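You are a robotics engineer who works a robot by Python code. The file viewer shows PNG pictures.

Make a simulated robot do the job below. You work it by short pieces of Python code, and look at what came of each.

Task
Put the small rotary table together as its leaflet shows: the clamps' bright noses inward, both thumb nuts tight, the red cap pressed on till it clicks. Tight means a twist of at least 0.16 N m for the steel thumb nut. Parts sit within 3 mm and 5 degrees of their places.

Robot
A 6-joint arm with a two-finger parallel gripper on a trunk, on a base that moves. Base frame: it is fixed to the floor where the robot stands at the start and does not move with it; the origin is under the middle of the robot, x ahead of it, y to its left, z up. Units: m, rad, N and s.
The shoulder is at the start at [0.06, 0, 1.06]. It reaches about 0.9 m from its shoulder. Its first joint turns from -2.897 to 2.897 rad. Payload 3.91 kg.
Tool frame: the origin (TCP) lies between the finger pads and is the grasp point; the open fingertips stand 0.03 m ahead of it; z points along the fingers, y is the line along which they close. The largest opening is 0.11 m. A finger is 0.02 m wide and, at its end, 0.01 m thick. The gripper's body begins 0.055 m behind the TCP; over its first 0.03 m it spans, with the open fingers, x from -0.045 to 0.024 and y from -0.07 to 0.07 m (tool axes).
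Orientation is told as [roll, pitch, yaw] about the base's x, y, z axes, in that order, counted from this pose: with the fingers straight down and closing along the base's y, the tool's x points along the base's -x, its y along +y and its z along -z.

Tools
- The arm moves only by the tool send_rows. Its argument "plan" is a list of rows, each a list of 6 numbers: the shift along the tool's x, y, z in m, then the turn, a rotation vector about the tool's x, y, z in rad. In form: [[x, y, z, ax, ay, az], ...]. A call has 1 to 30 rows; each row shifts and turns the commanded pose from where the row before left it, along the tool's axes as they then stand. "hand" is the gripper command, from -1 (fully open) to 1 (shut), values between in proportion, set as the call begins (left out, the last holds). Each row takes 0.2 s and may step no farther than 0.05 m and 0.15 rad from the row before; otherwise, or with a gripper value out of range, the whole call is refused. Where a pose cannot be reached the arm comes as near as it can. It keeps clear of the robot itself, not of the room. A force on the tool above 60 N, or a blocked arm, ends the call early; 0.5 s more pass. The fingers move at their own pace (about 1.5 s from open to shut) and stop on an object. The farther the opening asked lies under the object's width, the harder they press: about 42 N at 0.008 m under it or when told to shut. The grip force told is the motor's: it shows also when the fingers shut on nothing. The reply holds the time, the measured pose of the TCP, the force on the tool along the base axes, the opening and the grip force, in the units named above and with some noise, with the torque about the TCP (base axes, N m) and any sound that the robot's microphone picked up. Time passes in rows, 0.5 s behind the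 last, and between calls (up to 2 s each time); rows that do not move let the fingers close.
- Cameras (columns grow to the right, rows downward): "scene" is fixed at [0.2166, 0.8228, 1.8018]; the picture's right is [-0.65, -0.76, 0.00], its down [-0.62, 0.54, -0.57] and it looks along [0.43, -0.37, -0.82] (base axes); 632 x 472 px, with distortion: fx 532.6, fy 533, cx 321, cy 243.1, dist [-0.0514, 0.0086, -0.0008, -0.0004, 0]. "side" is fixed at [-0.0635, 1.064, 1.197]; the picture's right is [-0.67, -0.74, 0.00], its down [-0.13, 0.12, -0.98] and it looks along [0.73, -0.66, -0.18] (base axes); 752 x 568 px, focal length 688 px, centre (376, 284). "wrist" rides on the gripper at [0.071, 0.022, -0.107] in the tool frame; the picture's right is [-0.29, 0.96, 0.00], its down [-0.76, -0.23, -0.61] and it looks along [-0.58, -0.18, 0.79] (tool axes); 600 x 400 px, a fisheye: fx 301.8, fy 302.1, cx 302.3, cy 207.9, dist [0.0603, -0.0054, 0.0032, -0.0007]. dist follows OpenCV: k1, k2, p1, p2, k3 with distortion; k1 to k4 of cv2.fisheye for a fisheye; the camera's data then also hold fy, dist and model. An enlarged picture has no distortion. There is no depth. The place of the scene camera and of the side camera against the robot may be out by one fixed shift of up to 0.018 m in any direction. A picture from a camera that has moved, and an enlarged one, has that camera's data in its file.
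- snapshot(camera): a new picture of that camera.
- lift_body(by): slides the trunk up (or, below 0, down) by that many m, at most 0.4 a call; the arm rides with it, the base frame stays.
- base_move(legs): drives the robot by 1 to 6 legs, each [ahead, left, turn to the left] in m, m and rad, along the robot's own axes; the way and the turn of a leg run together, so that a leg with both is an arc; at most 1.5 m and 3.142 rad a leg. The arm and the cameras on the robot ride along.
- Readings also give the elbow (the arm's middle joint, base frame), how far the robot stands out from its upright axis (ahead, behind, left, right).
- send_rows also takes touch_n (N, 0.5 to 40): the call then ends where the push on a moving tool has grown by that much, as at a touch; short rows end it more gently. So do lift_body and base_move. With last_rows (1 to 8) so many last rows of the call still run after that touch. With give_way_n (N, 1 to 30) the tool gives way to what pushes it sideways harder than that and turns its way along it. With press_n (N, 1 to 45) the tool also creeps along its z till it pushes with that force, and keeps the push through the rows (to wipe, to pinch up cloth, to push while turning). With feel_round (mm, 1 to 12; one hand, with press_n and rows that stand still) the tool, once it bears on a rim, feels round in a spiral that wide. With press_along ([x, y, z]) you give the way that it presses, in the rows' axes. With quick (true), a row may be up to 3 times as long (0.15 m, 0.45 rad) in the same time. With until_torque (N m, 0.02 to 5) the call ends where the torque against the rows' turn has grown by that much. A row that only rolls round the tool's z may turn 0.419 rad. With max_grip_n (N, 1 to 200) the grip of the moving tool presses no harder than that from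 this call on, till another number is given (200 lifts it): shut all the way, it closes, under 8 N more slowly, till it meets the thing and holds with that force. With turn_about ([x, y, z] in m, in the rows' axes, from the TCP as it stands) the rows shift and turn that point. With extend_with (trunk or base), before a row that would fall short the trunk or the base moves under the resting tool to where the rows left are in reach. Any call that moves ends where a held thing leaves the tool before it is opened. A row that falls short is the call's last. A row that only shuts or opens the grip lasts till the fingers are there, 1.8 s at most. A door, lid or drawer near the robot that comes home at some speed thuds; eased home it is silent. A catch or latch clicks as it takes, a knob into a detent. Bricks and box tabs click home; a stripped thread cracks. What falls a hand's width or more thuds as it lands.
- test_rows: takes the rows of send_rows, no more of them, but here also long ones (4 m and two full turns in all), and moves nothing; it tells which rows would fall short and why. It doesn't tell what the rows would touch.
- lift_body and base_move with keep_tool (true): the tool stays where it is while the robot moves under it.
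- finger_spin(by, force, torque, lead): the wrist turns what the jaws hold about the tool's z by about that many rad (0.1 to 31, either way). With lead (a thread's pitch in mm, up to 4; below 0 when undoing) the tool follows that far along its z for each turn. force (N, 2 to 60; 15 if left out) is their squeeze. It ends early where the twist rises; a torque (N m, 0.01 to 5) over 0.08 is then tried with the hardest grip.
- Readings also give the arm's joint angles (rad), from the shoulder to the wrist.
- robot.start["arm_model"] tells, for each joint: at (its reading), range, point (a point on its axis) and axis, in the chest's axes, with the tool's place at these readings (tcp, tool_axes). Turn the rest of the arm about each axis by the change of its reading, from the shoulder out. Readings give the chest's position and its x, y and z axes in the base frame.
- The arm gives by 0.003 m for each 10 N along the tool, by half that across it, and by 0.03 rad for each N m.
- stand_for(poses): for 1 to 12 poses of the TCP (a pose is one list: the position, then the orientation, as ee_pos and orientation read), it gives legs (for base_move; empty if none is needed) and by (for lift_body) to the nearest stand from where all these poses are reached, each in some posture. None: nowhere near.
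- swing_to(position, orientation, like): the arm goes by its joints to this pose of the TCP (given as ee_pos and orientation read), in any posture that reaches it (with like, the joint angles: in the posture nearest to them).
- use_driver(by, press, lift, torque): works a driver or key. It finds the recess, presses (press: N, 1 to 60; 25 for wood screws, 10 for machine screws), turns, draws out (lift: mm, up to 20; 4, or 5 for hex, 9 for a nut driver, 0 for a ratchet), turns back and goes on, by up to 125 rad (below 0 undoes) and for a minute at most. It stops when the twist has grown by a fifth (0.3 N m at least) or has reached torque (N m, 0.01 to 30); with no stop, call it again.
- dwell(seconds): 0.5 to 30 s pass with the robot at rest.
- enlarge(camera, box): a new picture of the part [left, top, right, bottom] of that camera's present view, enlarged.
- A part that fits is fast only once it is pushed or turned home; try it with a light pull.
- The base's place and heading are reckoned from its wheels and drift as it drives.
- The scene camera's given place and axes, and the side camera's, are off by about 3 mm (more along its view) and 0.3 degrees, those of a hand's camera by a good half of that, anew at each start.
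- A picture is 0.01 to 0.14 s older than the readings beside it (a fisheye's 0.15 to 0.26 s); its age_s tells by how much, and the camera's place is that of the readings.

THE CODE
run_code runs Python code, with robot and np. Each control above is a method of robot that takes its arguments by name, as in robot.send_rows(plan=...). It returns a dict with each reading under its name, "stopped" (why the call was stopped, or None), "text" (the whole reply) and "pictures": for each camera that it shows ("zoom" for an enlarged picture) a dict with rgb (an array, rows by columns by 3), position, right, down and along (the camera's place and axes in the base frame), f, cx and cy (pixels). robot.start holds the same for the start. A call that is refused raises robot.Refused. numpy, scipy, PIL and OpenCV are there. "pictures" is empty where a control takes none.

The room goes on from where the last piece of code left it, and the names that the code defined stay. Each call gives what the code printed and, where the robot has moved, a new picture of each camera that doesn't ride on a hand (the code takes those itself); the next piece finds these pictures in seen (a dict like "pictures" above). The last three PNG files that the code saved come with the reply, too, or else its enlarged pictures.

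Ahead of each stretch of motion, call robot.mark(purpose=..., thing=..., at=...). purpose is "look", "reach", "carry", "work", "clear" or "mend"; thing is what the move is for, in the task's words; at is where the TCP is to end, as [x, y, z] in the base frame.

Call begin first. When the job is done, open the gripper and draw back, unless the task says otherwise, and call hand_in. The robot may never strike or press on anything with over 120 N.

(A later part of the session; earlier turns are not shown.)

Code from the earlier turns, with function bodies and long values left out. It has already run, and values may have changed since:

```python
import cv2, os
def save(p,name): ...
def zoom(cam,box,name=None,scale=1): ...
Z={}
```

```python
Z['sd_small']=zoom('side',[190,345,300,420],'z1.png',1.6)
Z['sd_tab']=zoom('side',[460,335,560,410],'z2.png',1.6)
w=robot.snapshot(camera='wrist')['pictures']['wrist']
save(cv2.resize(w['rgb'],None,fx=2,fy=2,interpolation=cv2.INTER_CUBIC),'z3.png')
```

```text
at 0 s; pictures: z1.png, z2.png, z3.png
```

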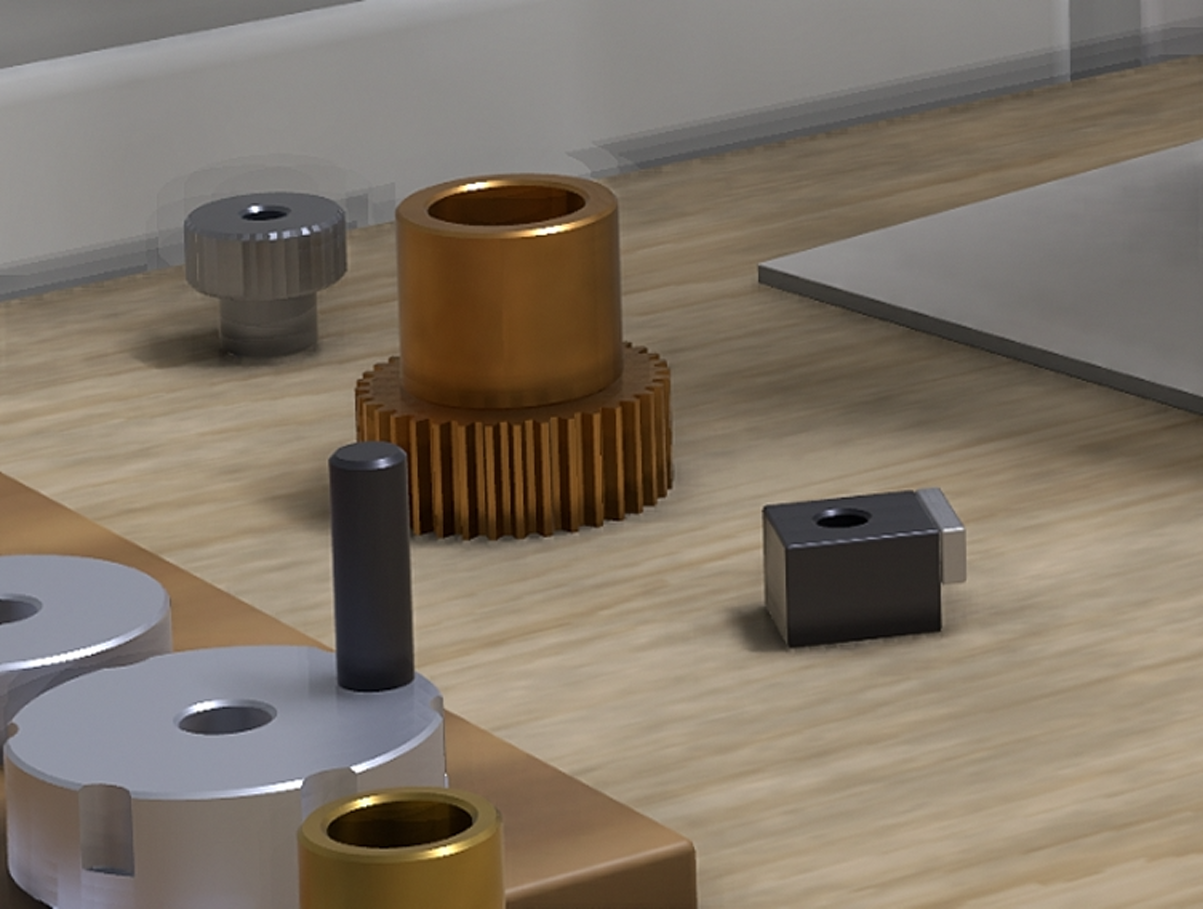

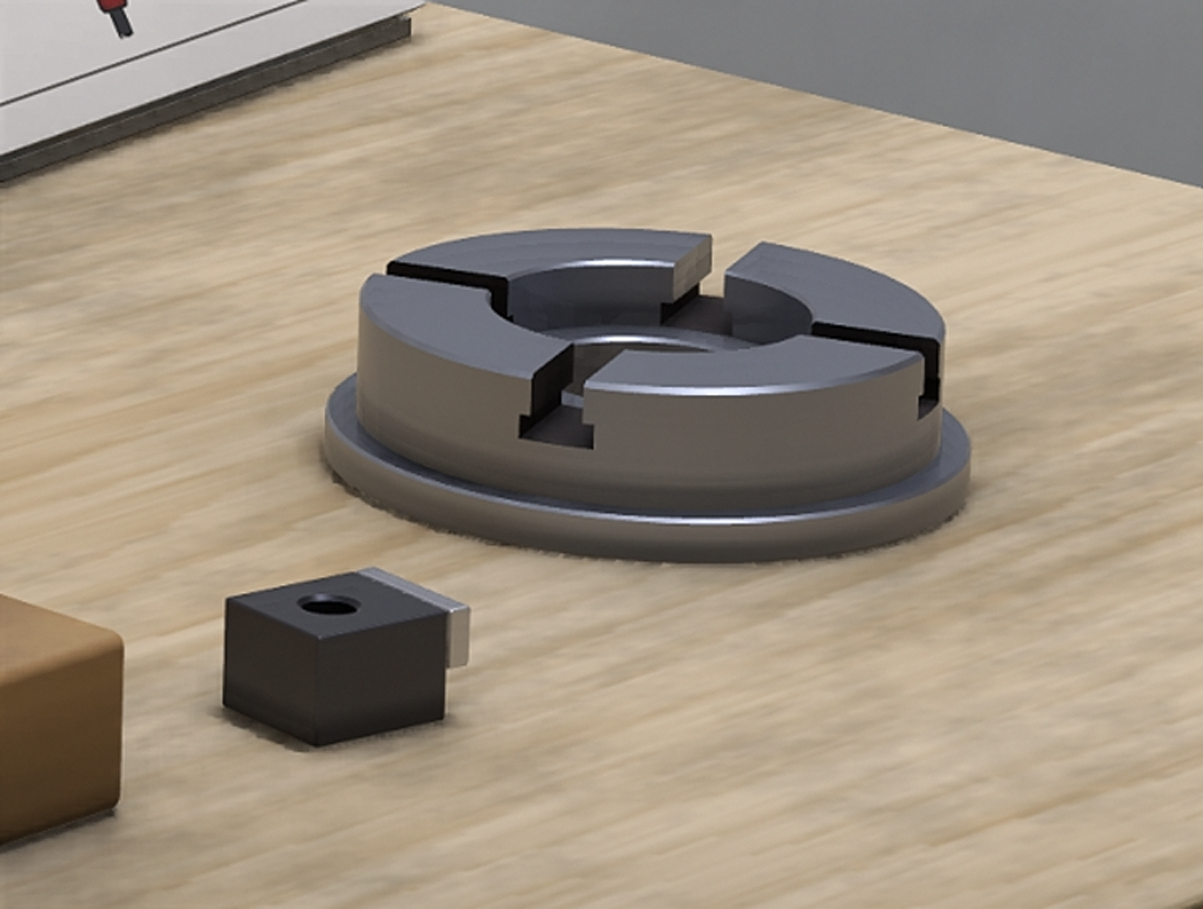

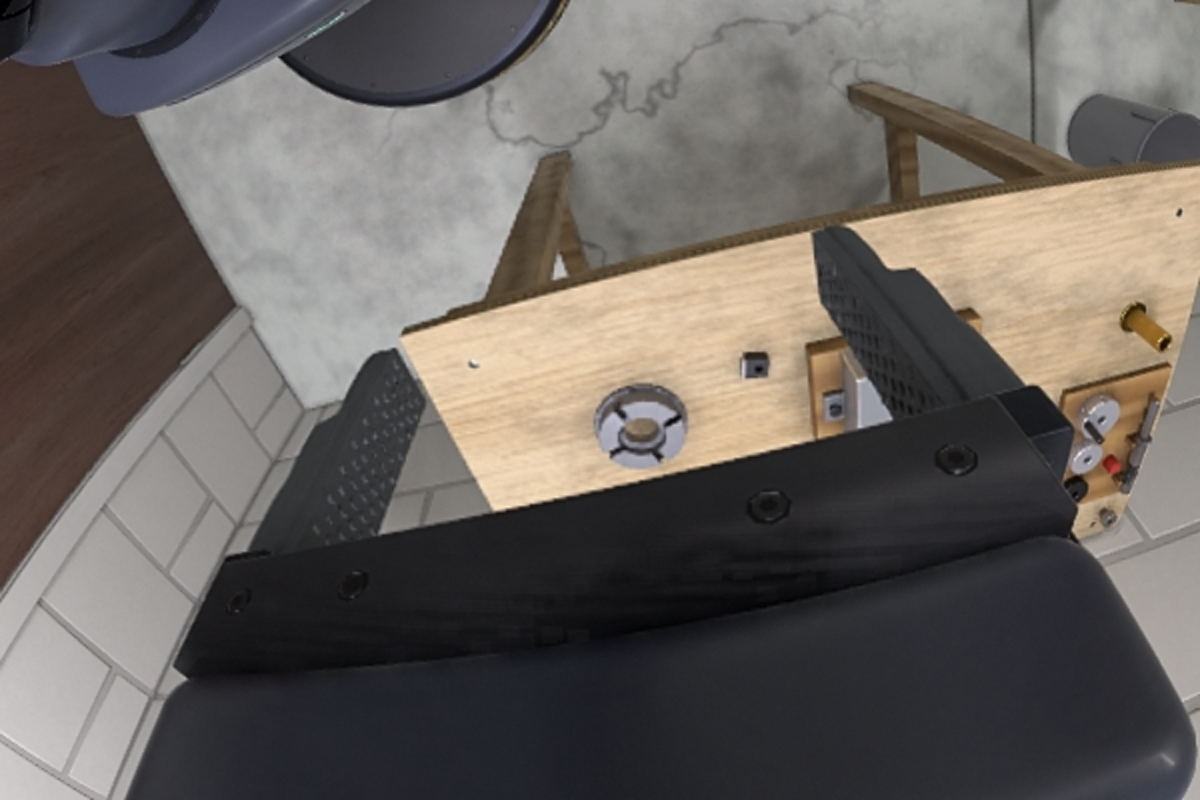

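```python
np.set_printoptions(precision=4,suppress=True,linewidth=160)
from scipy.spatial.transform import Rotation as Rot
from scipy.optimize import least_squares
def camR(p):
    R=np.array([p['right'],p['down'],p['along']],float).T
    U,S,Vt=np.linalg.svd(R); return U@Vt
def ray(p,uv,s=1):
    u=(uv[0]+.5)/s; v=(uv[1]+.5)/s
    d=camR(p)@np.array([(u-p['cx'])/p['f'],(v-p['cy'])/p['f'],1.])
    return np.array(p['position'],float),d/np.linalg.norm(d)
def proj(p,X,s=1):
    X=np.atleast_2d(X); q=(X-np.array(p['position']))@camR(p)
    return np.c_[(q[:,0]/q[:,2]*p['f']+p['cx'])*s-.5,(q[:,1]/q[:,2]*p['f']+p['cy'])*s-.5]
def tri(rays):
    A=np.zeros((3,3));b=np.zeros(3)
    for o,d in rays:
        M=np.eye(3)-np.outer(d,d);A+=M;b+=M@o
    X=np.linalg.solve(A,b)
    return X,[np.linalg.norm(np.cross(X-o,d)) for o,d in rays]
def onz(p,uv,z,s=1):
    o,d=ray(p,uv,s); return o+d*(z-o[2])/d[2]
C={
'h_left':(('sc_house',(182,346)),('sd_house',(171,284))),
'h_near':(('sc_house',(494,664)),('sd_house',(580,421))),
'h_right':(('sc_house',(866,385)),('sd_house',(1038,297))),
'stud_n':(('sc_house',(512,529)),('sd_house',(592,256))),
'stud_f':(('sc_house',(540,100)),('sd_house',(613,92))),
'post':(('sc_house',(526,312)),('sd_house',(603,173))),
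'bore':(('sc_house',(780,489)),('sd_house',(940,423))),
'h_near_b':(('sc_house',(489,759)),('sd_house',(577,680))),
'b_near_t':(('sc_house',(405,826)),('sd_house',(468,720))),
'b_near_b':(('sc_house',(402,868)),('sd_house',(468,847))),
'b_left_t':(('sc_house',(102,507)),('sd_house',(64,559))),
'b_right_t':(('sc_house',(922,428)),('sd_house',(1124,515))),
'nut1':(('sc_tray',(133,163)),('sd_tray',(104,295))),
'black':(('sc_tray',(562,192)),('sd_tray',(645,299))),
'dial':(('sc_tray',(674,337)),('sd_tray',(765,366))),
'wheel':(('sc_tray',(801,493)),('sd_tray',(906,431))),
'handle':(('sc_tray',(850,394)),('sd_tray',(993,270))),
'cap':(('sc_tray',(462,364)),('sd_tray',(480,368))),
'shaft_end':(('sc_tray',(548,690)),('sd_tray',(526,541))),
'sleeve':(('sc_tray',(914,833)),('sd_tray',(1013,495))),
'tray_n':(('sc_tray',(523,868)),('sd_tray',(437,718))),
'tray_l':(('sc_tray',(143,345)),('sd_tray',(57,427))),
'tray_r':(('sc_tray',(1023,515)),('sd_tray',(1192,510))),
'tray_f':(('sc_tray',(624,41)),('sd_tray',(748,272))),
'nut2':(('sc_small',(298,142)),('sd_small',(264,212))),
'gear':(('sc_small',(510,380)),('sd_small',(507,204))),
'clampA':(('sc_small',(807,725)),('sd_small',(842,517))),
'clampB':(('sc_tab',(351,692)),('sd_tab',(329,604))),
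'stand':(('sc_small',(692,70)),('sd_small',(759,265))),
}
SC=lambda k:1.9 if k.startswith('sc') else 1.6
P0={}
for k,obs in C.items():
    X,e=tri([ray(Z[n],uv,SC(n)) for n,uv in obs]); P0[k]=X
    print(k,X,np.round(e,4))
```

```text
h_left [0.6305 0.482  0.9321] [0.0034 0.0034]
h_near [0.5306 0.4827 0.9319] [0.0029 0.0029]
h_right [0.528  0.3776 0.9319] [0.003 0.003]
stud_n [0.5434 0.4675 0.9529] [0.0031 0.0031]
stud_f [0.6174 0.3905 0.9526] [0.003 0.003]
post [0.5799 0.4295 0.9523] [0.003 0.003]
bore [0.5278 0.4015 0.9149] [0.0032 0.0032]
h_near_b [0.5302 0.4826 0.8894] [0.0034 0.0034]
b_near_t [0.5304 0.5061 0.8887] [0.0032 0.0032]
b_near_b [0.5306 0.5059 0.8677] [0.0032 0.0032]
b_left_t [0.6312 0.5051 0.8885] [0.0035 0.0035]
b_right_t [0.5277 0.3539 0.8883] [0.0032 0.0032]
nut1 [0.8828 0.7437 0.8885] [0.0035 0.0035]
black [0.8003 0.6632 0.8903] [0.0036 0.0036]
dial [0.7444 0.6651 0.8909] [0.0033 0.0033]
wheel [0.6851 0.6664 0.8941] [0.0033 0.0033]
handle [0.6856 0.6466 0.9211] [0.0033 0.0033]
cap [0.7713 0.7111 0.8943] [0.0036 0.0036]
shaft_end [0.6817 0.7427 0.8934] [0.0031 0.0031]
sleeve [0.5839 0.7008 0.9192] [0.0033 0.0033]
tray_n [0.655  0.771  0.8773] [0.0034 0.0034]
tray_l [0.8403 0.7686 0.8774] [0.0037 0.0037]
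tray_r [0.6523 0.6248 0.8772] [0.0037 0.0037]
tray_f [0.8378 0.6219 0.8778] [0.0036 0.0036]
nut2 [0.8823 0.5528 0.8884] [0.0035 0.0035]
gear [0.8017 0.5601 0.9086] [0.0033 0.0033]
clampA [0.7282 0.5554 0.8821] [0.0034 0.0034]
clampB [0.5329 0.3094 0.8809] [0.0034 0.0034]
stand [0.8612 0.4835 0.8713] [0.0036 0.0036]
at 0 s; pictures: none, as the robot has not moved
```

```python
Z['sd_grip']=zoom('side',[600,95,750,208],'z1.png',1.6)
Z['sc_grip']=zoom('scene',[510,185,630,275],'z2.png',1.9)
Z['w0_tab']=zoom('wrist',[285,150,435,250],'z3.png',2)
print({k:v for k,v in Z['w0_tab'].items() if k!='rgb'})
```

```text
{'position': array([0.2393, 0.2715, 1.2882]), 'right': array([ 0.2905,  0.9569, -0.0015]), 'down': array([ 0.7599, -0.2297,  0.6082]), 'along': array([ 0.5816, -0.1778, -0.7938]), 'f': 1137.1, 'cx': 65.9, 'cy': 332.1, 'age_s': 0.233}
at 0 s; pictures: z1.png, z2.png, z3.png
```

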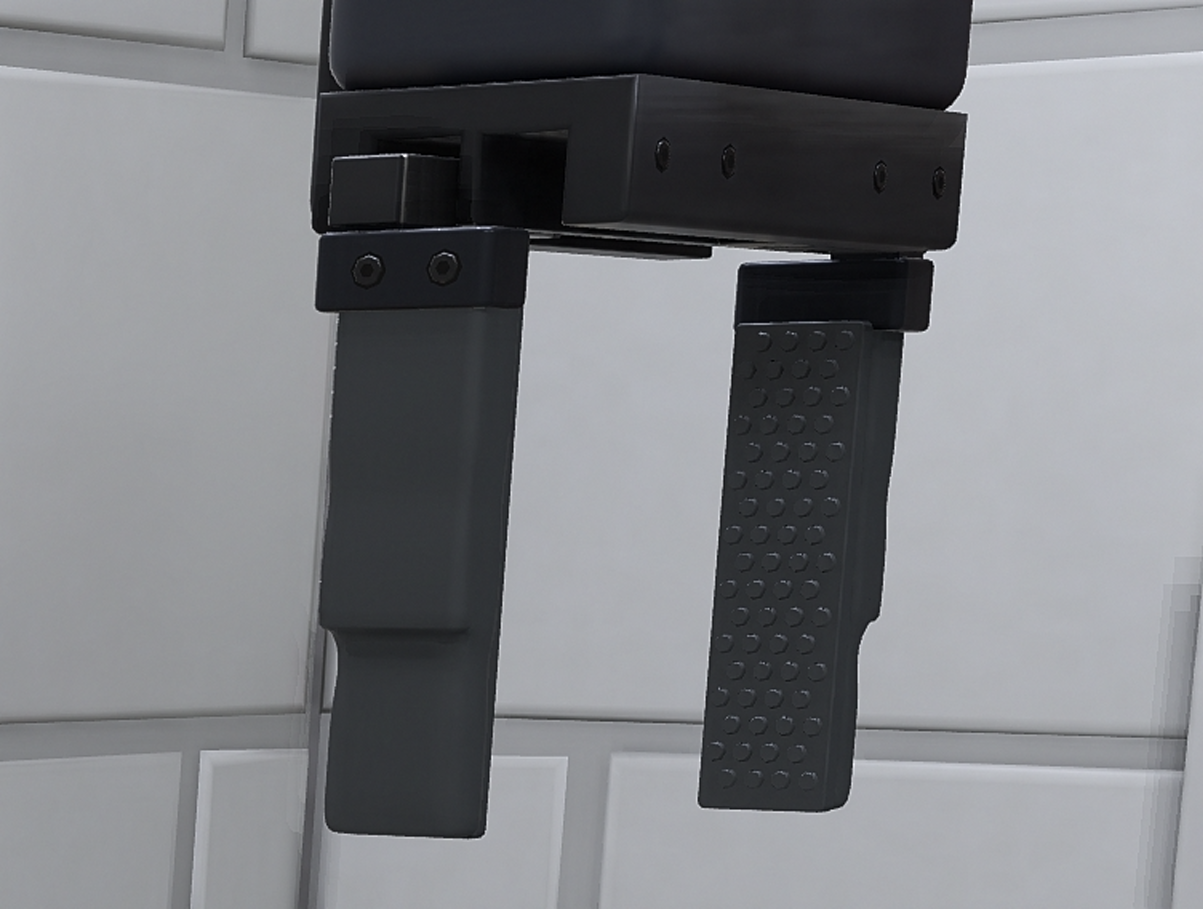

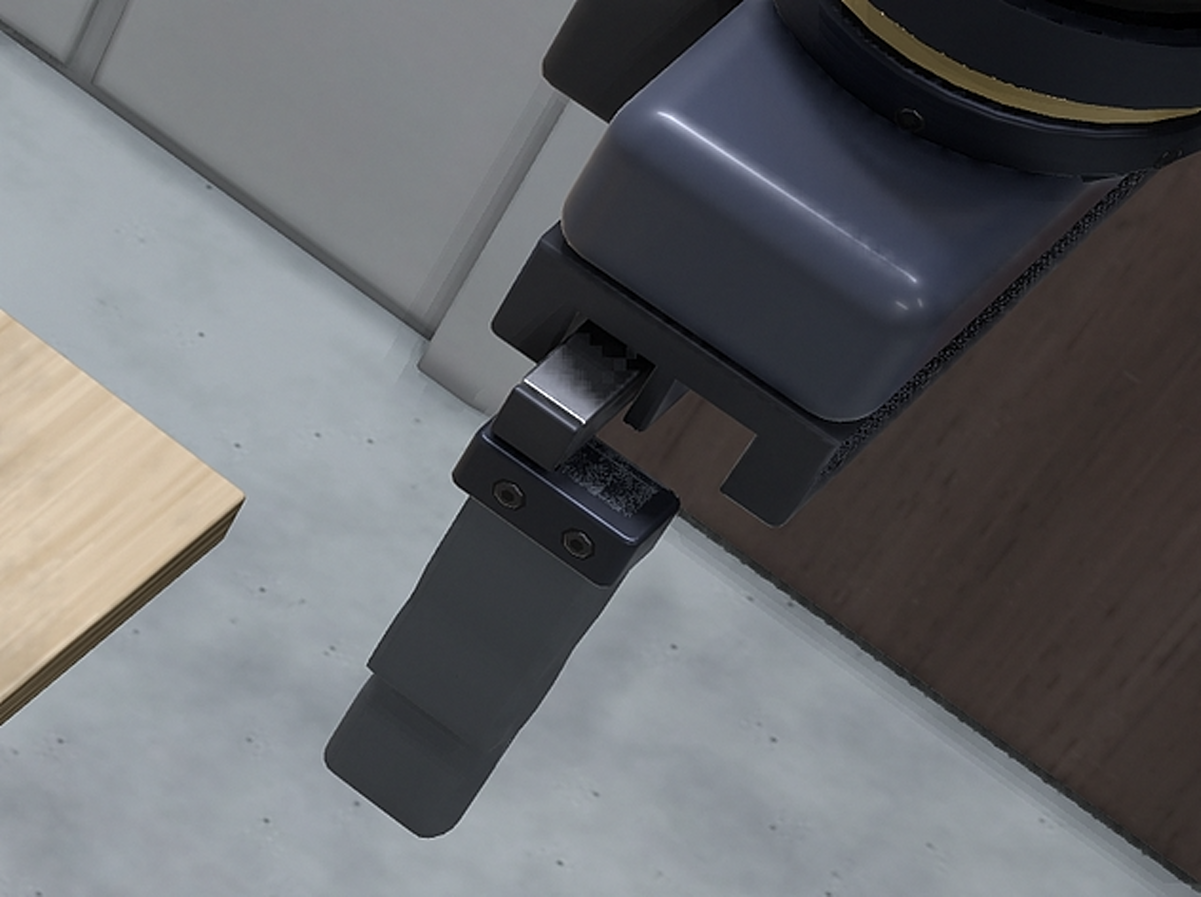

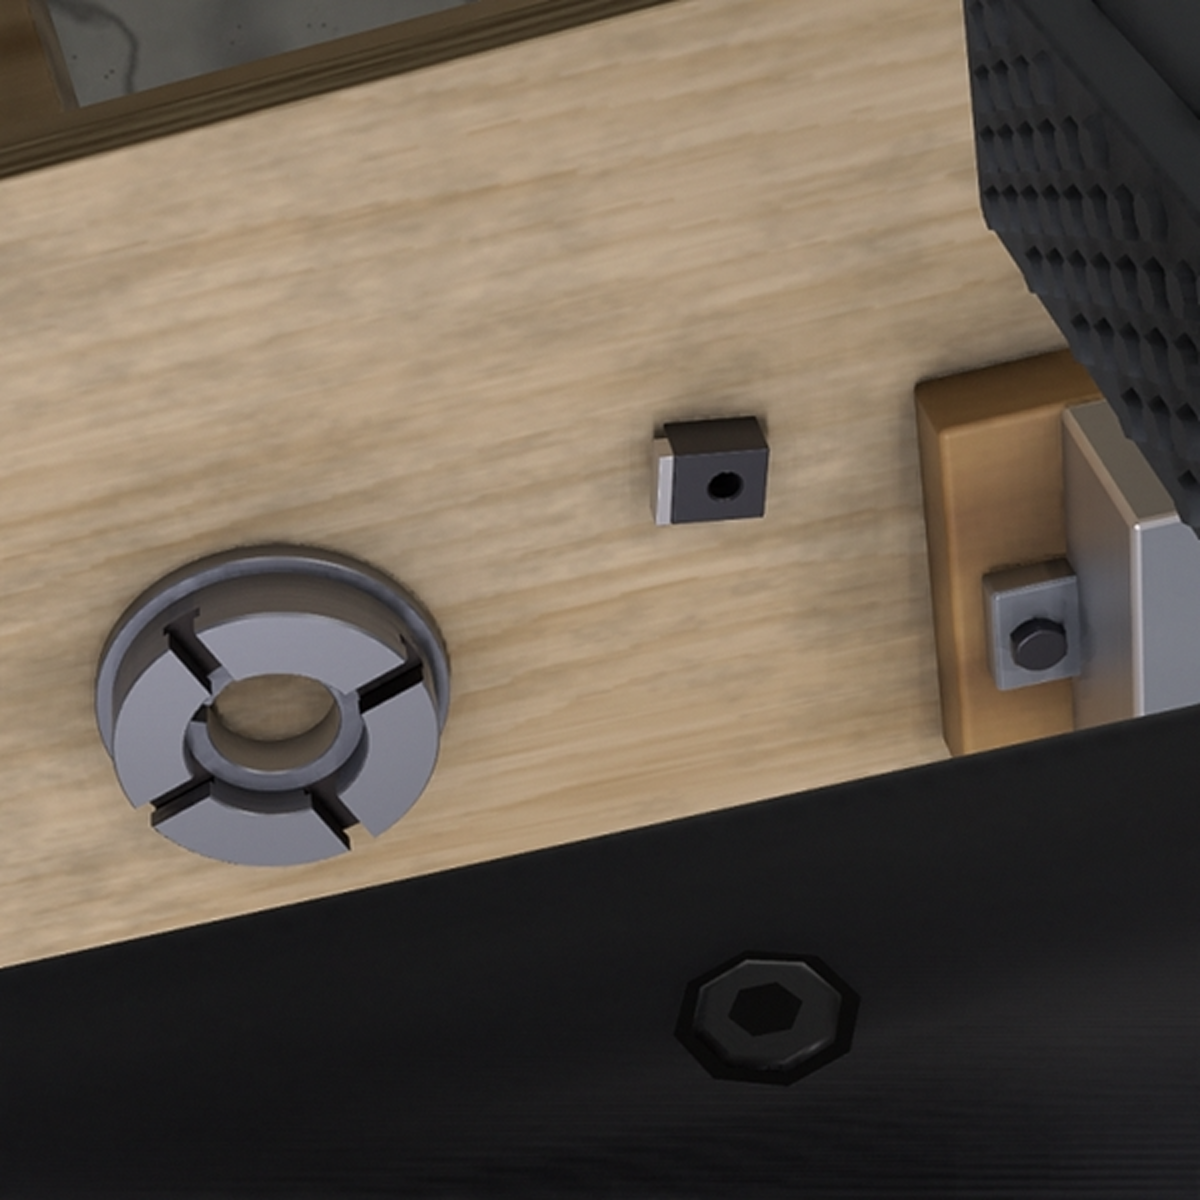

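```python
Z['w0_tray']=zoom('wrist',[480,140,600,280],'z1.png',2)
print({k:v for k,v in Z['w0_tray'].items() if k!='rgb'})
Z['w0_fl']=zoom('wrist',[110,160,260,290],'z2.png',2)
print({k:v for k,v in Z['w0_fl'].items() if k!='rgb'})
Z['w0_fr']=zoom('wrist',[380,100,540,220],'z3.png',2)
print({k:v for k,v in Z['w0_fr'].items() if k!='rgb'})
print(robot.start['text'])
```

```text
{'position': array([0.2393, 0.2715, 1.2882]), 'right': array([ 0.2905,  0.9569, -0.0015]), 'down': array([ 0.7599, -0.2297,  0.6082]), 'along': array([ 0.5816, -0.1778, -0.7938]), 'f': 803.2, 'cx': -523.4, 'cy': 291.6, 'age_s': 0.233}
{'position': array([0.2393, 0.2715, 1.2882]), 'right': array([ 0.2905,  0.9569, -0.0015]), 'down': array([ 0.7599, -0.2297,  0.6082]), 'along': array([ 0.5816, -0.1778, -0.7938]), 'f': 1009.0, 'cx': 742.2, 'cy': 232.4, 'age_s': 0.233}
{'position': array([0.2393, 0.2715, 1.2882]), 'right': array([ 0.2905,  0.9569, -0.0015]), 'down': array([ 0.7599, -0.2297,  0.6082]), 'along': array([ 0.5816, -0.1778, -0.7938]), 'f': 814.4, 'cx': -213.8, 'cy': 464.4, 'age_s': 0.233}
t: 0.0
ee_pos: [0.3106, 0.25, 1.1807]
orientation: [-0.002, 0.001, 0.0]
wrist_force: [0.1, 0.2, -0.4]
torque: [0.0, 0.01, 0.03]
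finger_gap: 0.11
grasp_force: 0.0
joint angles: [-0.782, 0.131, 0.0, 1.468, 0.0, 1.545, 0.782]
elbow: [0.0742, 0.0143, 1.4239]
trunk travel left (down, up): [-0.5, 0.09]
robot x, y, heading: [0.0045, -0.0014, -0.001]
stands out: [0.365, 0.296, 0.32, 0.296]
chest position: [0.0008, -0.0002, 1.0595]
chest axes: [[1.0, 0.0, -0.0001], [0.0, 1.0, -0.0009], [0.0001, 0.0009, 1.0]]
at 0 s; pictures: z1.png, z2.png, z3.png
```

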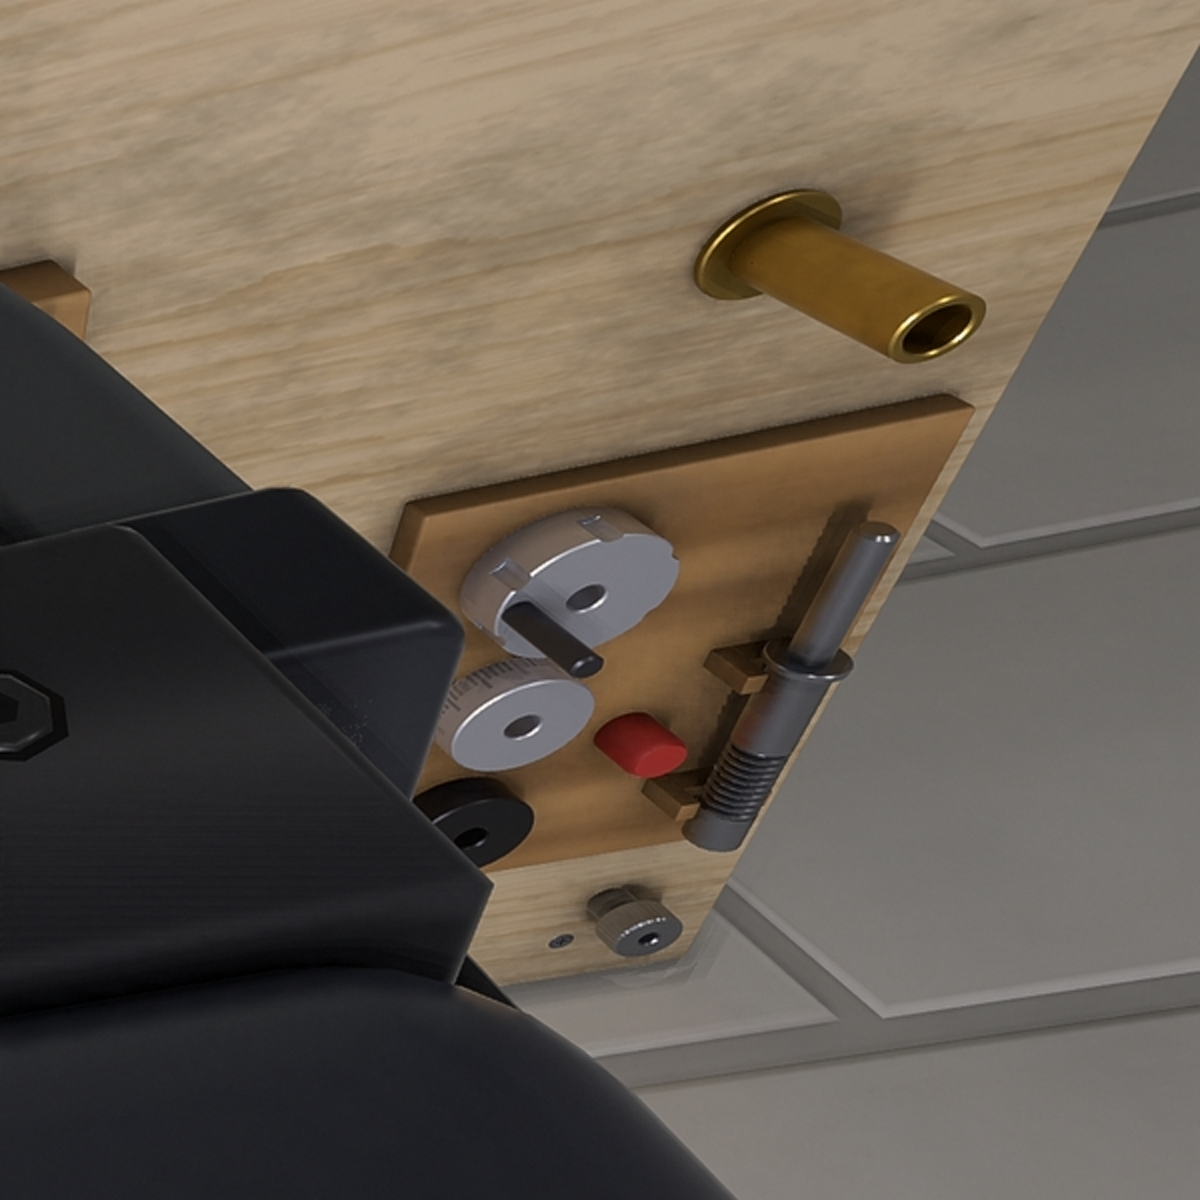

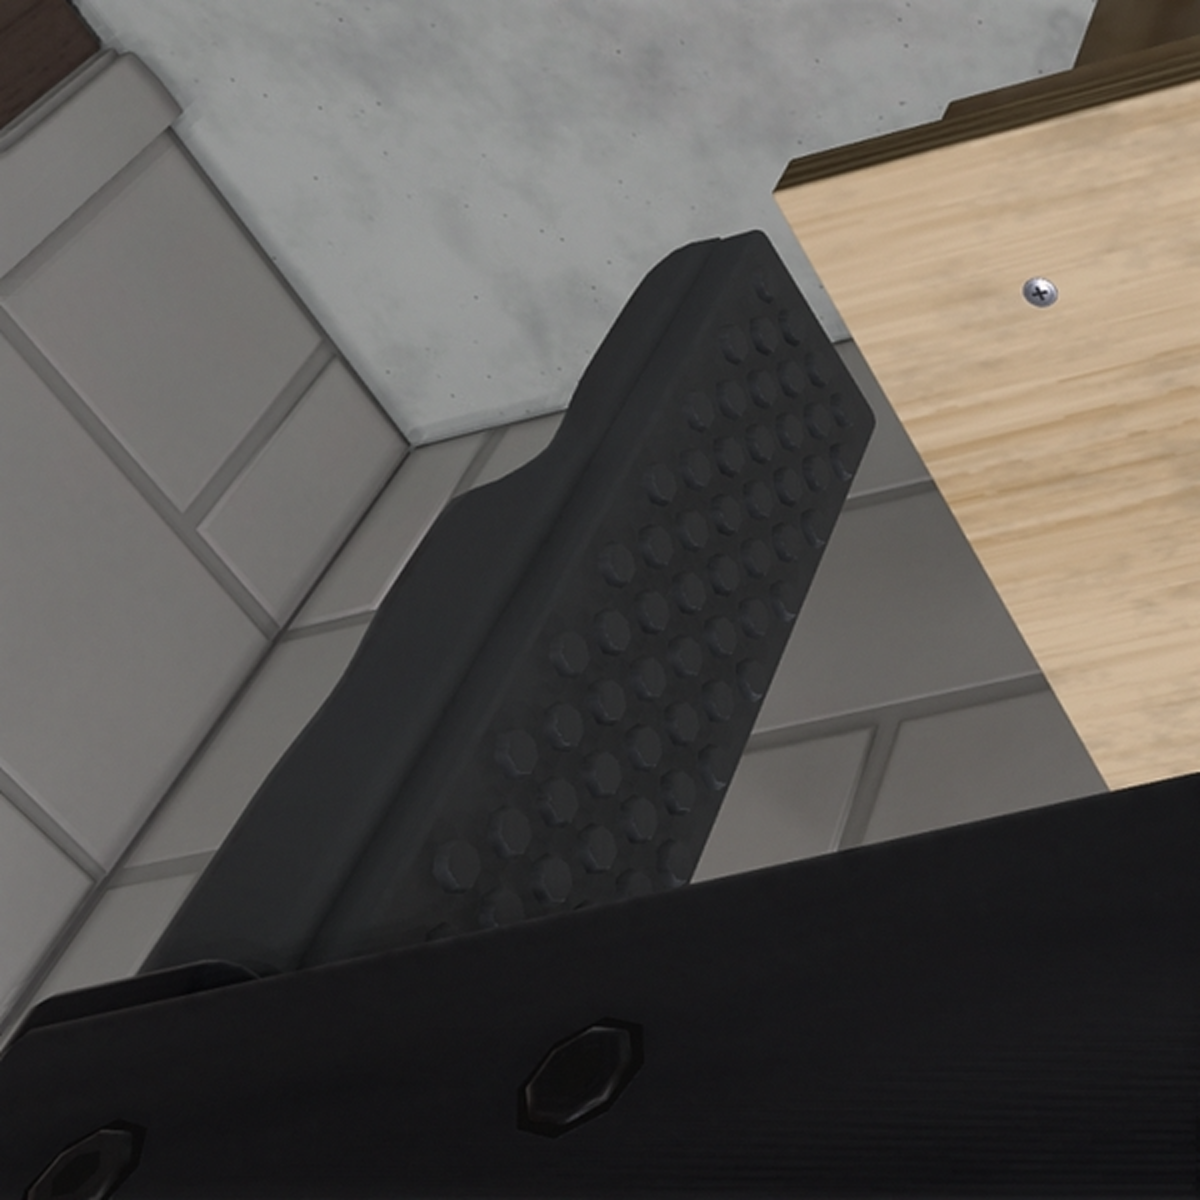

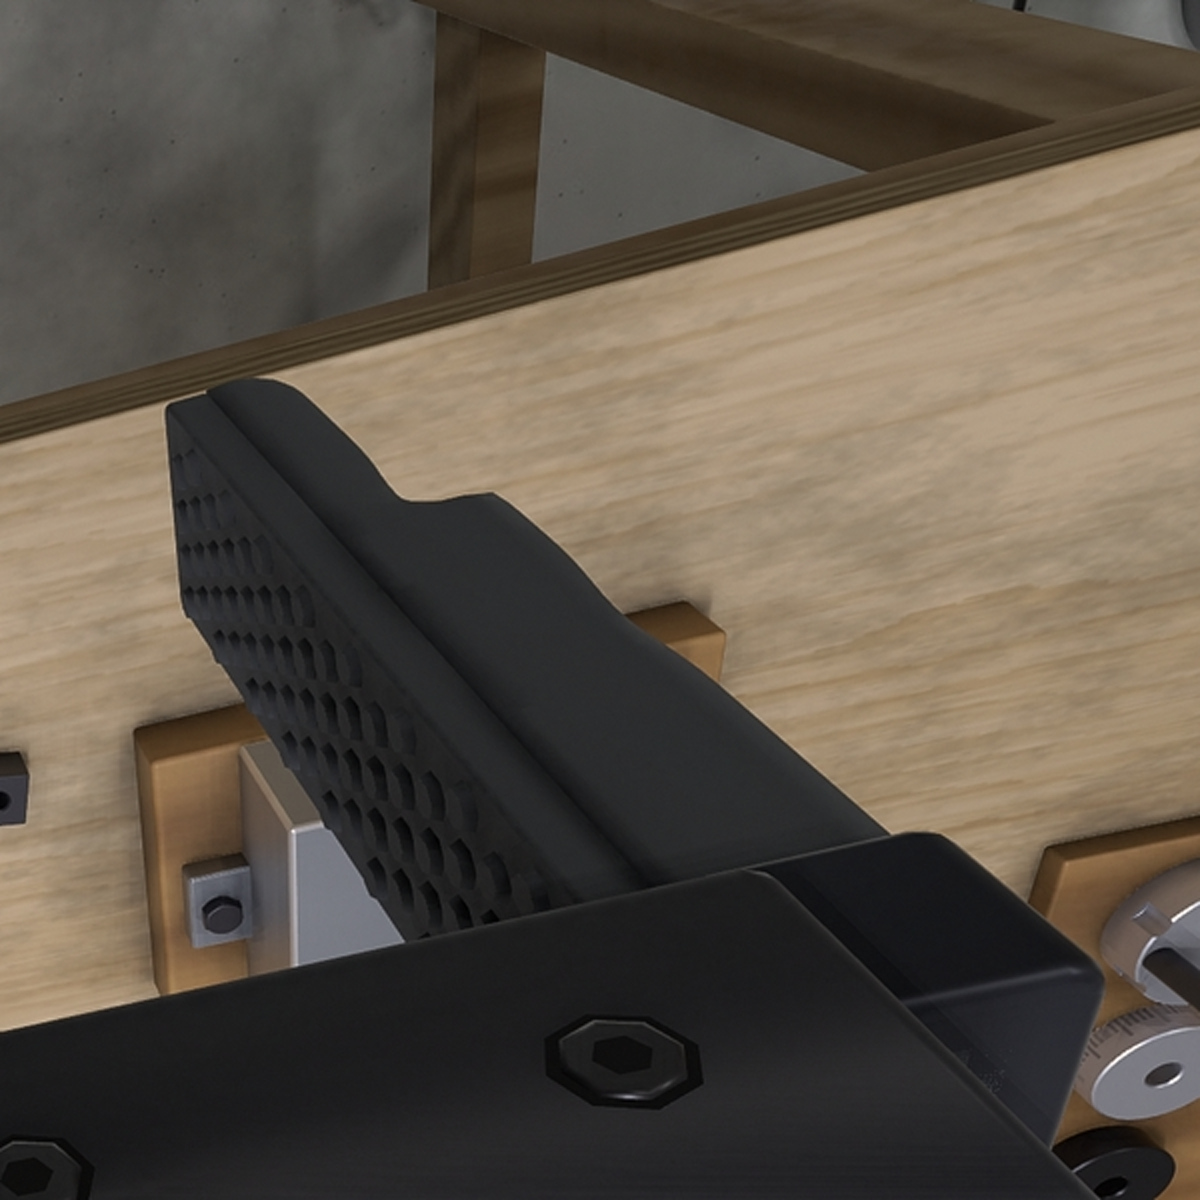

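```python
Z['sc_s1']=zoom('scene',[450,195,555,273]); Z['sd_s1']=zoom('side',[560,340,685,434])
Z['sc_s2']=zoom('scene',[200,350,360,470]); Z['sd_s2']=zoom('side',[180,460,305,554])
Z['w0_s2']=zoom('wrist',[540,70,600,130])
def up(k,s): return cv2.resize(Z[k]['rgb'],None,fx=s,fy=s,interpolation=cv2.INTER_CUBIC)
a=np.zeros((568,632+752,3),np.uint8);a[:472,:632]=Z['sc_s1']['rgb'];a[:,632:]=Z['sd_s1']['rgb'];save(a,'z1.png')
a=np.zeros((568,632+752,3),np.uint8);a[:472,:632]=Z['sc_s2']['rgb'];a[:,632:]=Z['sd_s2']['rgb'];save(a,'z2.png')
save(Z['w0_s2'],'z3.png')
```

```text
at 0 s; pictures: z1.png, z2.png, z3.png
```

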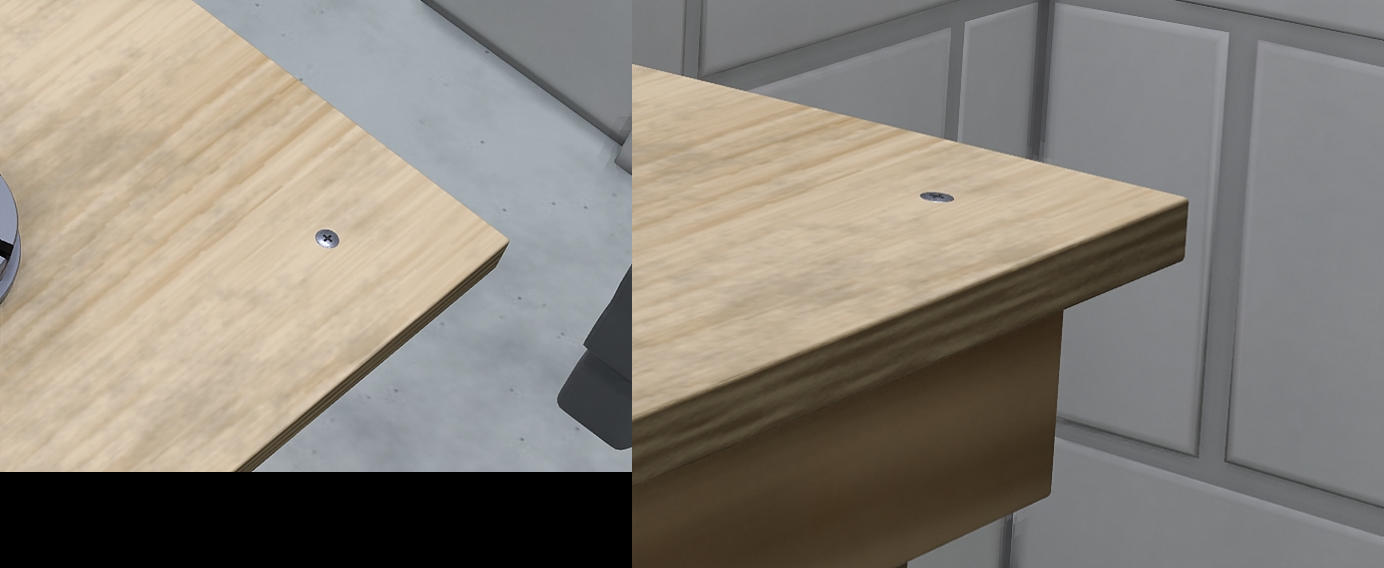

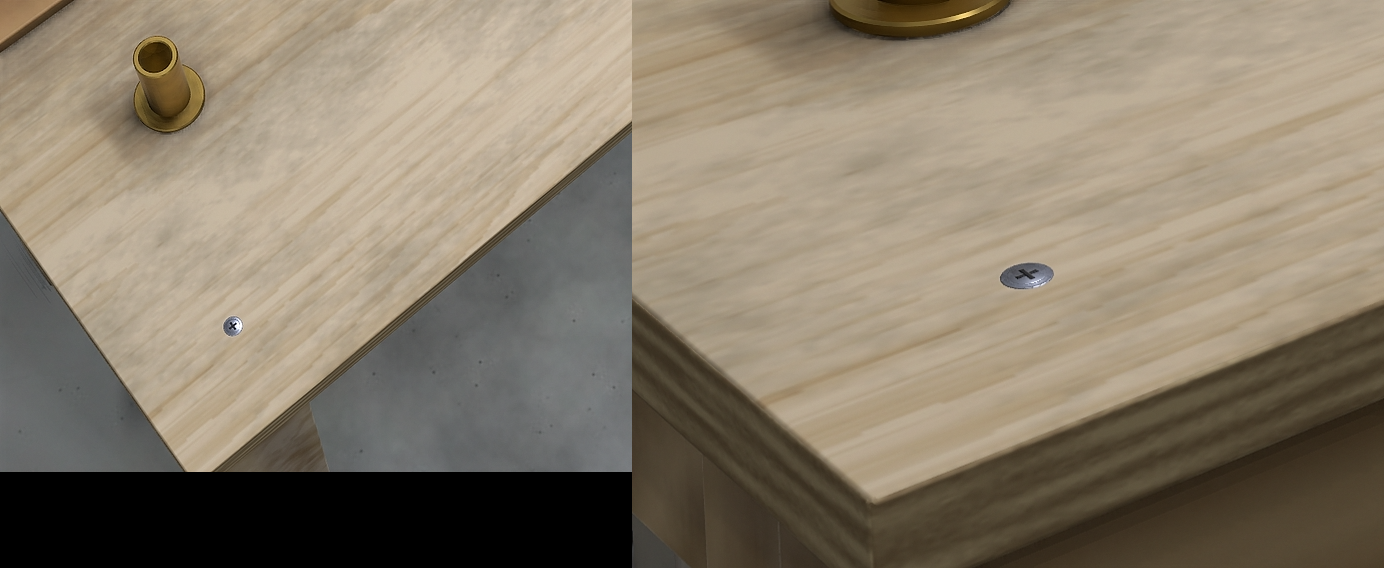

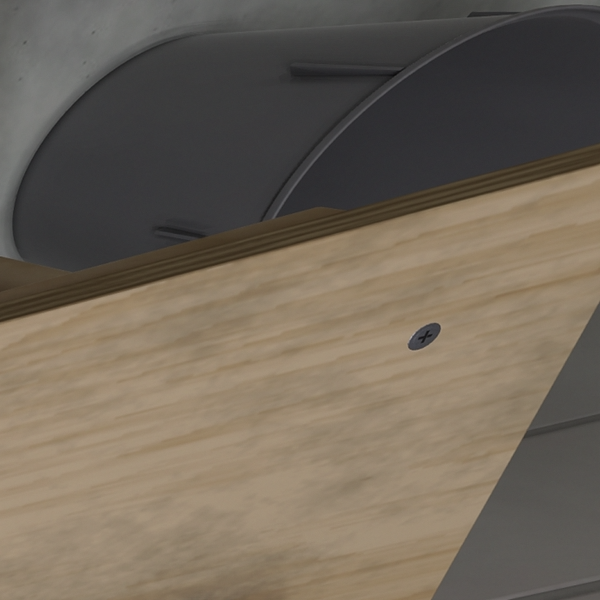

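```python
R0=np.diag([-1.,1,-1])
def Rof(o): return Rot.from_euler('xyz',o).as_matrix()@R0
def oof(R): return Rot.from_matrix(R@R0.T).as_euler('xyz')
S={k:(1.9 if k.startswith('sc') else 1.6 if k.startswith('sd') else 2) for k in Z}
for k in ['sc_s1','sd_s1','sc_s2','sd_s2','w0_s2']: S[k]=1
OB={k:list(v) for k,v in C.items()}
OB['scr1']=[('sc_s1',(327,238)),('sd_s1',(936.5-632,196)),('w0_fl',(1040,292))]
OB['cor1']=[('sc_s1',(509,241)),('sd_s1',(1188-632,199)),('w0_fl',(774,193))]
OB['scr2']=[('sc_s2',(232.5,326)),('sd_s2',(1027-632,274)),('w0_s2',(424.5,336))]
OB['scr3']=[('sc_tray',(144,125)),('w0_tray',(561,941))]
OB['clampB'].append(('w0_tab',(725,485)))
OB['h_right'].append(('w0_tab',(1135,524)))
OB['b_right_t'].append(('w0_tab',(941,432)))
OB['b_near_t'].append(('w0_fr',(725,632)))
OB['b_near_b'].append(('w0_fr',(684,601)))
OB['sleeve'].append(('w0_tray',(937,327)))
OB['wheel'].append(('w0_tray',(586,597)))
OB['dial'].append(('w0_tray',(523,726)))
OB['handle'].append(('w0_tray',(588,665)))
OB['nut1'].append(('w0_tray',(650,938)))
OB['cap'].append(('w0_tray',(661,760)))
OB['tray_n'].append(('w0_tray',(974,408)))
OB['tray_r'].append(('w0_tray',(423,516)))
OB['fs1']=[('sd_grip',(367,270)),('sc_grip',(508,494))]
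OB['fs2']=[('sd_grip',(443,267)),('sc_grip',(578,544))]
OB['gs1']=[('sd_grip',(662,154)),('w0_fr',(622,1055))]
OB['gs2']=[('sd_grip',(728,161)),('w0_tab',(766,1008))]
OB['gs3']=[('sd_grip',(880,177)),('w0_fl',(580,1075))]
p_s=np.array(robot.start['ee_pos']);R_s=Rof(robot.start['orientation'])
# fingertip marks: (view, uv, sx, sy)
FT=[('w0_fl',(764,229),1,-1),('w0_fl',(877,423),-1,-1),('w0_fr',(165,403),1,1),('w0_fr',(183,614),-1,1),
    ('sd_grip',(698,807),-1,-1),('sd_grip',(826,812),1,-1),('sd_grip',(486,838),1,1)]
names=list(OB)
def corr(p,kind,par,Rt=None):
    q=dict(p); Rc=camR(p)
    i={'sc':0,'sd':6,'w':12}[kind]
    dt=par[i:i+3];dr=par[i+3:i+6]
    if kind=='w': dt=Rc@dt
    Rc=Rc@Rot.from_rotvec(dr).as_matrix()
    q['position']=np.array(p['position'])+dt; q['right'],q['down'],q['along']=Rc.T
    return q
kind=lambda k:'sc' if k.startswith('sc') else 'sd' if k.startswith('sd') else 'w'
def res(x,show=False):
    par=x[:18];sh=x[18:21];fw,fg,fz=x[21:24];X=x[24:].reshape(-1,3);r=[]
    Q={k:corr(Z[k],kind(k),par) for k in S}
    for n,Xi in zip(names,X):
        for k,uv in OB[n]:
            e=(proj(Q[k],Xi,S[k])[0]-uv); r+=list(e/1.5)
            if show and np.abs(e).max()>2.5: print(n,k,e)
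    for k,uv,sx,sy in FT:
        e=proj(Q[k],p_s+R_s@np.array([sx*fw,sy*fg,fz]),S[k])[0]-uv; r+=list(e/2.5)
        if show: print('ft',k,e)
    r+=list((par[0:3]-sh)/.003)+list((par[6:9]-sh)/.003)+list(sh/.01)+list(par[3:6]/.005)+list(par[9:12]/.005)+list(par[12:15]/.0017)+list(par[15:18]/.003)
    r+=[(fw-.01)/.001,(fg-.055)/.0005,(fz-.03)/.0005]
    g=lambda n:X[names.index(n)]
    for grp in [('scr1','scr2','scr3'),('nut1','nut2'),('clampA','clampB'),('h_left','h_near','h_right'),('tray_n','tray_l','tray_r','tray_f')]:
        for n in grp[1:]: r.append((g(n)[2]-g(grp[0])[2])/.0003)
    r+=[(g('fs1')[0]+g('fs2')[0])/2/.0005-(p_s+R_s@[0,.065,-.045])[0]/.0005]
    return np.array(r)
X0=np.array([tri([ray(Z[k],uv,S[k]) for k,uv in OB[n]])[0] for n in names])
sol=least_squares(res,np.r_[np.zeros(21),.01,.055,.03,X0.ravel()],x_scale=.001,loss='soft_l1')
res(sol.x,True)
par=sol.x[:18];print(par.reshape(6,3),sol.x[18:24])
cov=np.linalg.inv(sol.jac.T@sol.jac);sd=np.sqrt(np.diag(cov));print(sd[:18].reshape(6,3))
P={n:X for n,X in zip(names,sol.x[24:].reshape(-1,3))}
for i,n in enumerate(names): print(n,P[n],sd[24+3*i:27+3*i])
```

```text
sleeve w0_tray [0.2905 2.5535]
ft w0_fl [-3.2968 -2.4775]
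ft w0_fl [2.3339 0.333 ]
ft w0_fr [-0.1322  1.7698]
ft w0_fr [-0.8675 -3.6623]
ft sd_grip [-1.6557 -0.6441]
ft sd_grip [-0.6926 -0.9067]
ft sd_grip [-2.2108 -0.5922]
[[-0.005   0.0058 -0.0053]
 [ 0.0025 -0.0045  0.002 ]
 [-0.0035  0.0034 -0.005 ]
 [ 0.0003  0.0006 -0.0022]
 [ 0.0008 -0.0004  0.001 ]
 [ 0.0011 -0.0015 -0.0003]] [-0.004   0.0044 -0.0049  0.0099  0.0557  0.0299]
[[0.0017 0.0038 0.0034]
 [0.002  0.0019 0.0016]
 [0.0025 0.0045 0.0011]
 [0.0012 0.0021 0.0009]
 [0.0003 0.0004 0.001 ]
 [0.0016 0.0016 0.0015]]
h_left [0.6286 0.4872 0.9274] [0.0019 0.0015 0.0014]
h_near [0.5281 0.4882 0.9273] [0.0014 0.0014 0.0014]
h_right [0.5256 0.3833 0.9274] [0.0013 0.0009 0.0014]
stud_n [0.5411 0.473  0.9483] [0.0014 0.0014 0.0013]
stud_f [0.6152 0.3959 0.948 ] [0.0018 0.0011 0.0014]
post [0.5776 0.435  0.9477] [0.0016 0.0012 0.0014]
bore [0.5254 0.4072 0.9105] [0.0013 0.0011 0.0015]
h_near_b [0.528  0.4881 0.8848] [0.0014 0.0014 0.0016]
b_near_t [0.5278 0.5119 0.8843] [0.0014 0.0015 0.0016]
b_near_b [0.5282 0.5116 0.8635] [0.0014 0.0015 0.0018]
b_left_t [0.6295 0.5102 0.8836] [0.0019 0.0016 0.0017]
b_right_t [0.5253 0.3594 0.8837] [0.0013 0.0008 0.0016]
nut1 [0.8835 0.7484 0.8826] [0.0034 0.0028 0.0018]
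black [0.8001 0.6679 0.8846] [0.0029 0.0024 0.0018]
dial [0.7438 0.6698 0.8854] [0.0026 0.0024 0.0017]
wheel [0.6845 0.671  0.8884] [0.0023 0.0023 0.0017]
handle [0.6841 0.6517 0.9159] [0.0022 0.0022 0.0015]
cap [0.7711 0.7158 0.8885] [0.0027 0.0026 0.0017]
shaft_end [0.6808 0.7475 0.8879] [0.0023 0.0027 0.0017]
sleeve [0.5821 0.706  0.914 ] [0.0018 0.0025 0.0015]
tray_n [0.6542 0.7761 0.8718] [0.0022 0.0028 0.0018]
tray_l [0.8406 0.7735 0.8716] [0.0032 0.0029 0.0018]
tray_r [0.6516 0.6294 0.8717] [0.0021 0.0021 0.0017]
tray_f [0.8381 0.6264 0.8718] [0.0031 0.0022 0.0018]
nut2 [0.8825 0.5572 0.8826] [0.0033 0.0019 0.0018]
gear [0.8012 0.5646 0.9032] [0.0028 0.0019 0.0016]
clampA [0.7272 0.5602 0.8768] [0.0024 0.0018 0.0017]
clampB [0.5304 0.3154 0.8767] [0.0013 0.0007 0.0017]
stand [0.861  0.4879 0.8657] [0.0032 0.0017 0.0019]
scr1 [0.4662 0.0867 0.863 ] [0.0011 0.0013 0.0018]
cor1 [0.4221 0.0369 0.8622] [0.0009 0.0015 0.0018]
scr2 [0.4784 0.7467 0.863 ] [0.0014 0.0027 0.0017]
scr3 [0.9068 0.7384 0.863 ] [0.0035 0.0028 0.0018]
fs1 [0.3162 0.3203 1.2288] [0.0004 0.001  0.0007]
fs2 [0.3052 0.3204 1.2288] [0.0004 0.001  0.0007]
gs1 [0.2872 0.2962 1.2442] [0.0003 0.0004 0.0007]
gs2 [0.2873 0.2754 1.2441] [0.0003 0.0003 0.0007]
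gs3 [0.2877 0.2244 1.2441] [0.0003 0.0004 0.0007]
at 0 s; pictures: none, as the robot has not moved
```

```python
def cz(cam,box,name=None,scale=None):
    p=robot.enlarge(camera=cam,box=[float(b) for b in box])['pictures']['zoom']
    q=corr(p,{'scene':'sc','side':'sd','wrist':'w'}[cam],par); q['raw']={k:v for k,v in p.items() if k!='rgb'}
    q['s']=scale or {'scene':1.9,'side':1.6,'wrist':2}[cam]
    if name: save(cv2.resize(p['rgb'],None,fx=q['s'],fy=q['s'],interpolation=cv2.INTER_CUBIC),name)
    return q
Q={k:dict(corr(Z[k],kind(k),par),s=S[k]) for k in S}
Q['sd_hand']=cz('side',[560,0,752,145],'z1.png')
Q['sc_leaf']=cz('scene',[200,30,470,280],'z2.png')
Q['sd_leaf']=cz('side',[240,185,520,400],'z3.png')
```

```text
at 0 s; pictures: z1.png, z2.png, z3.png
```

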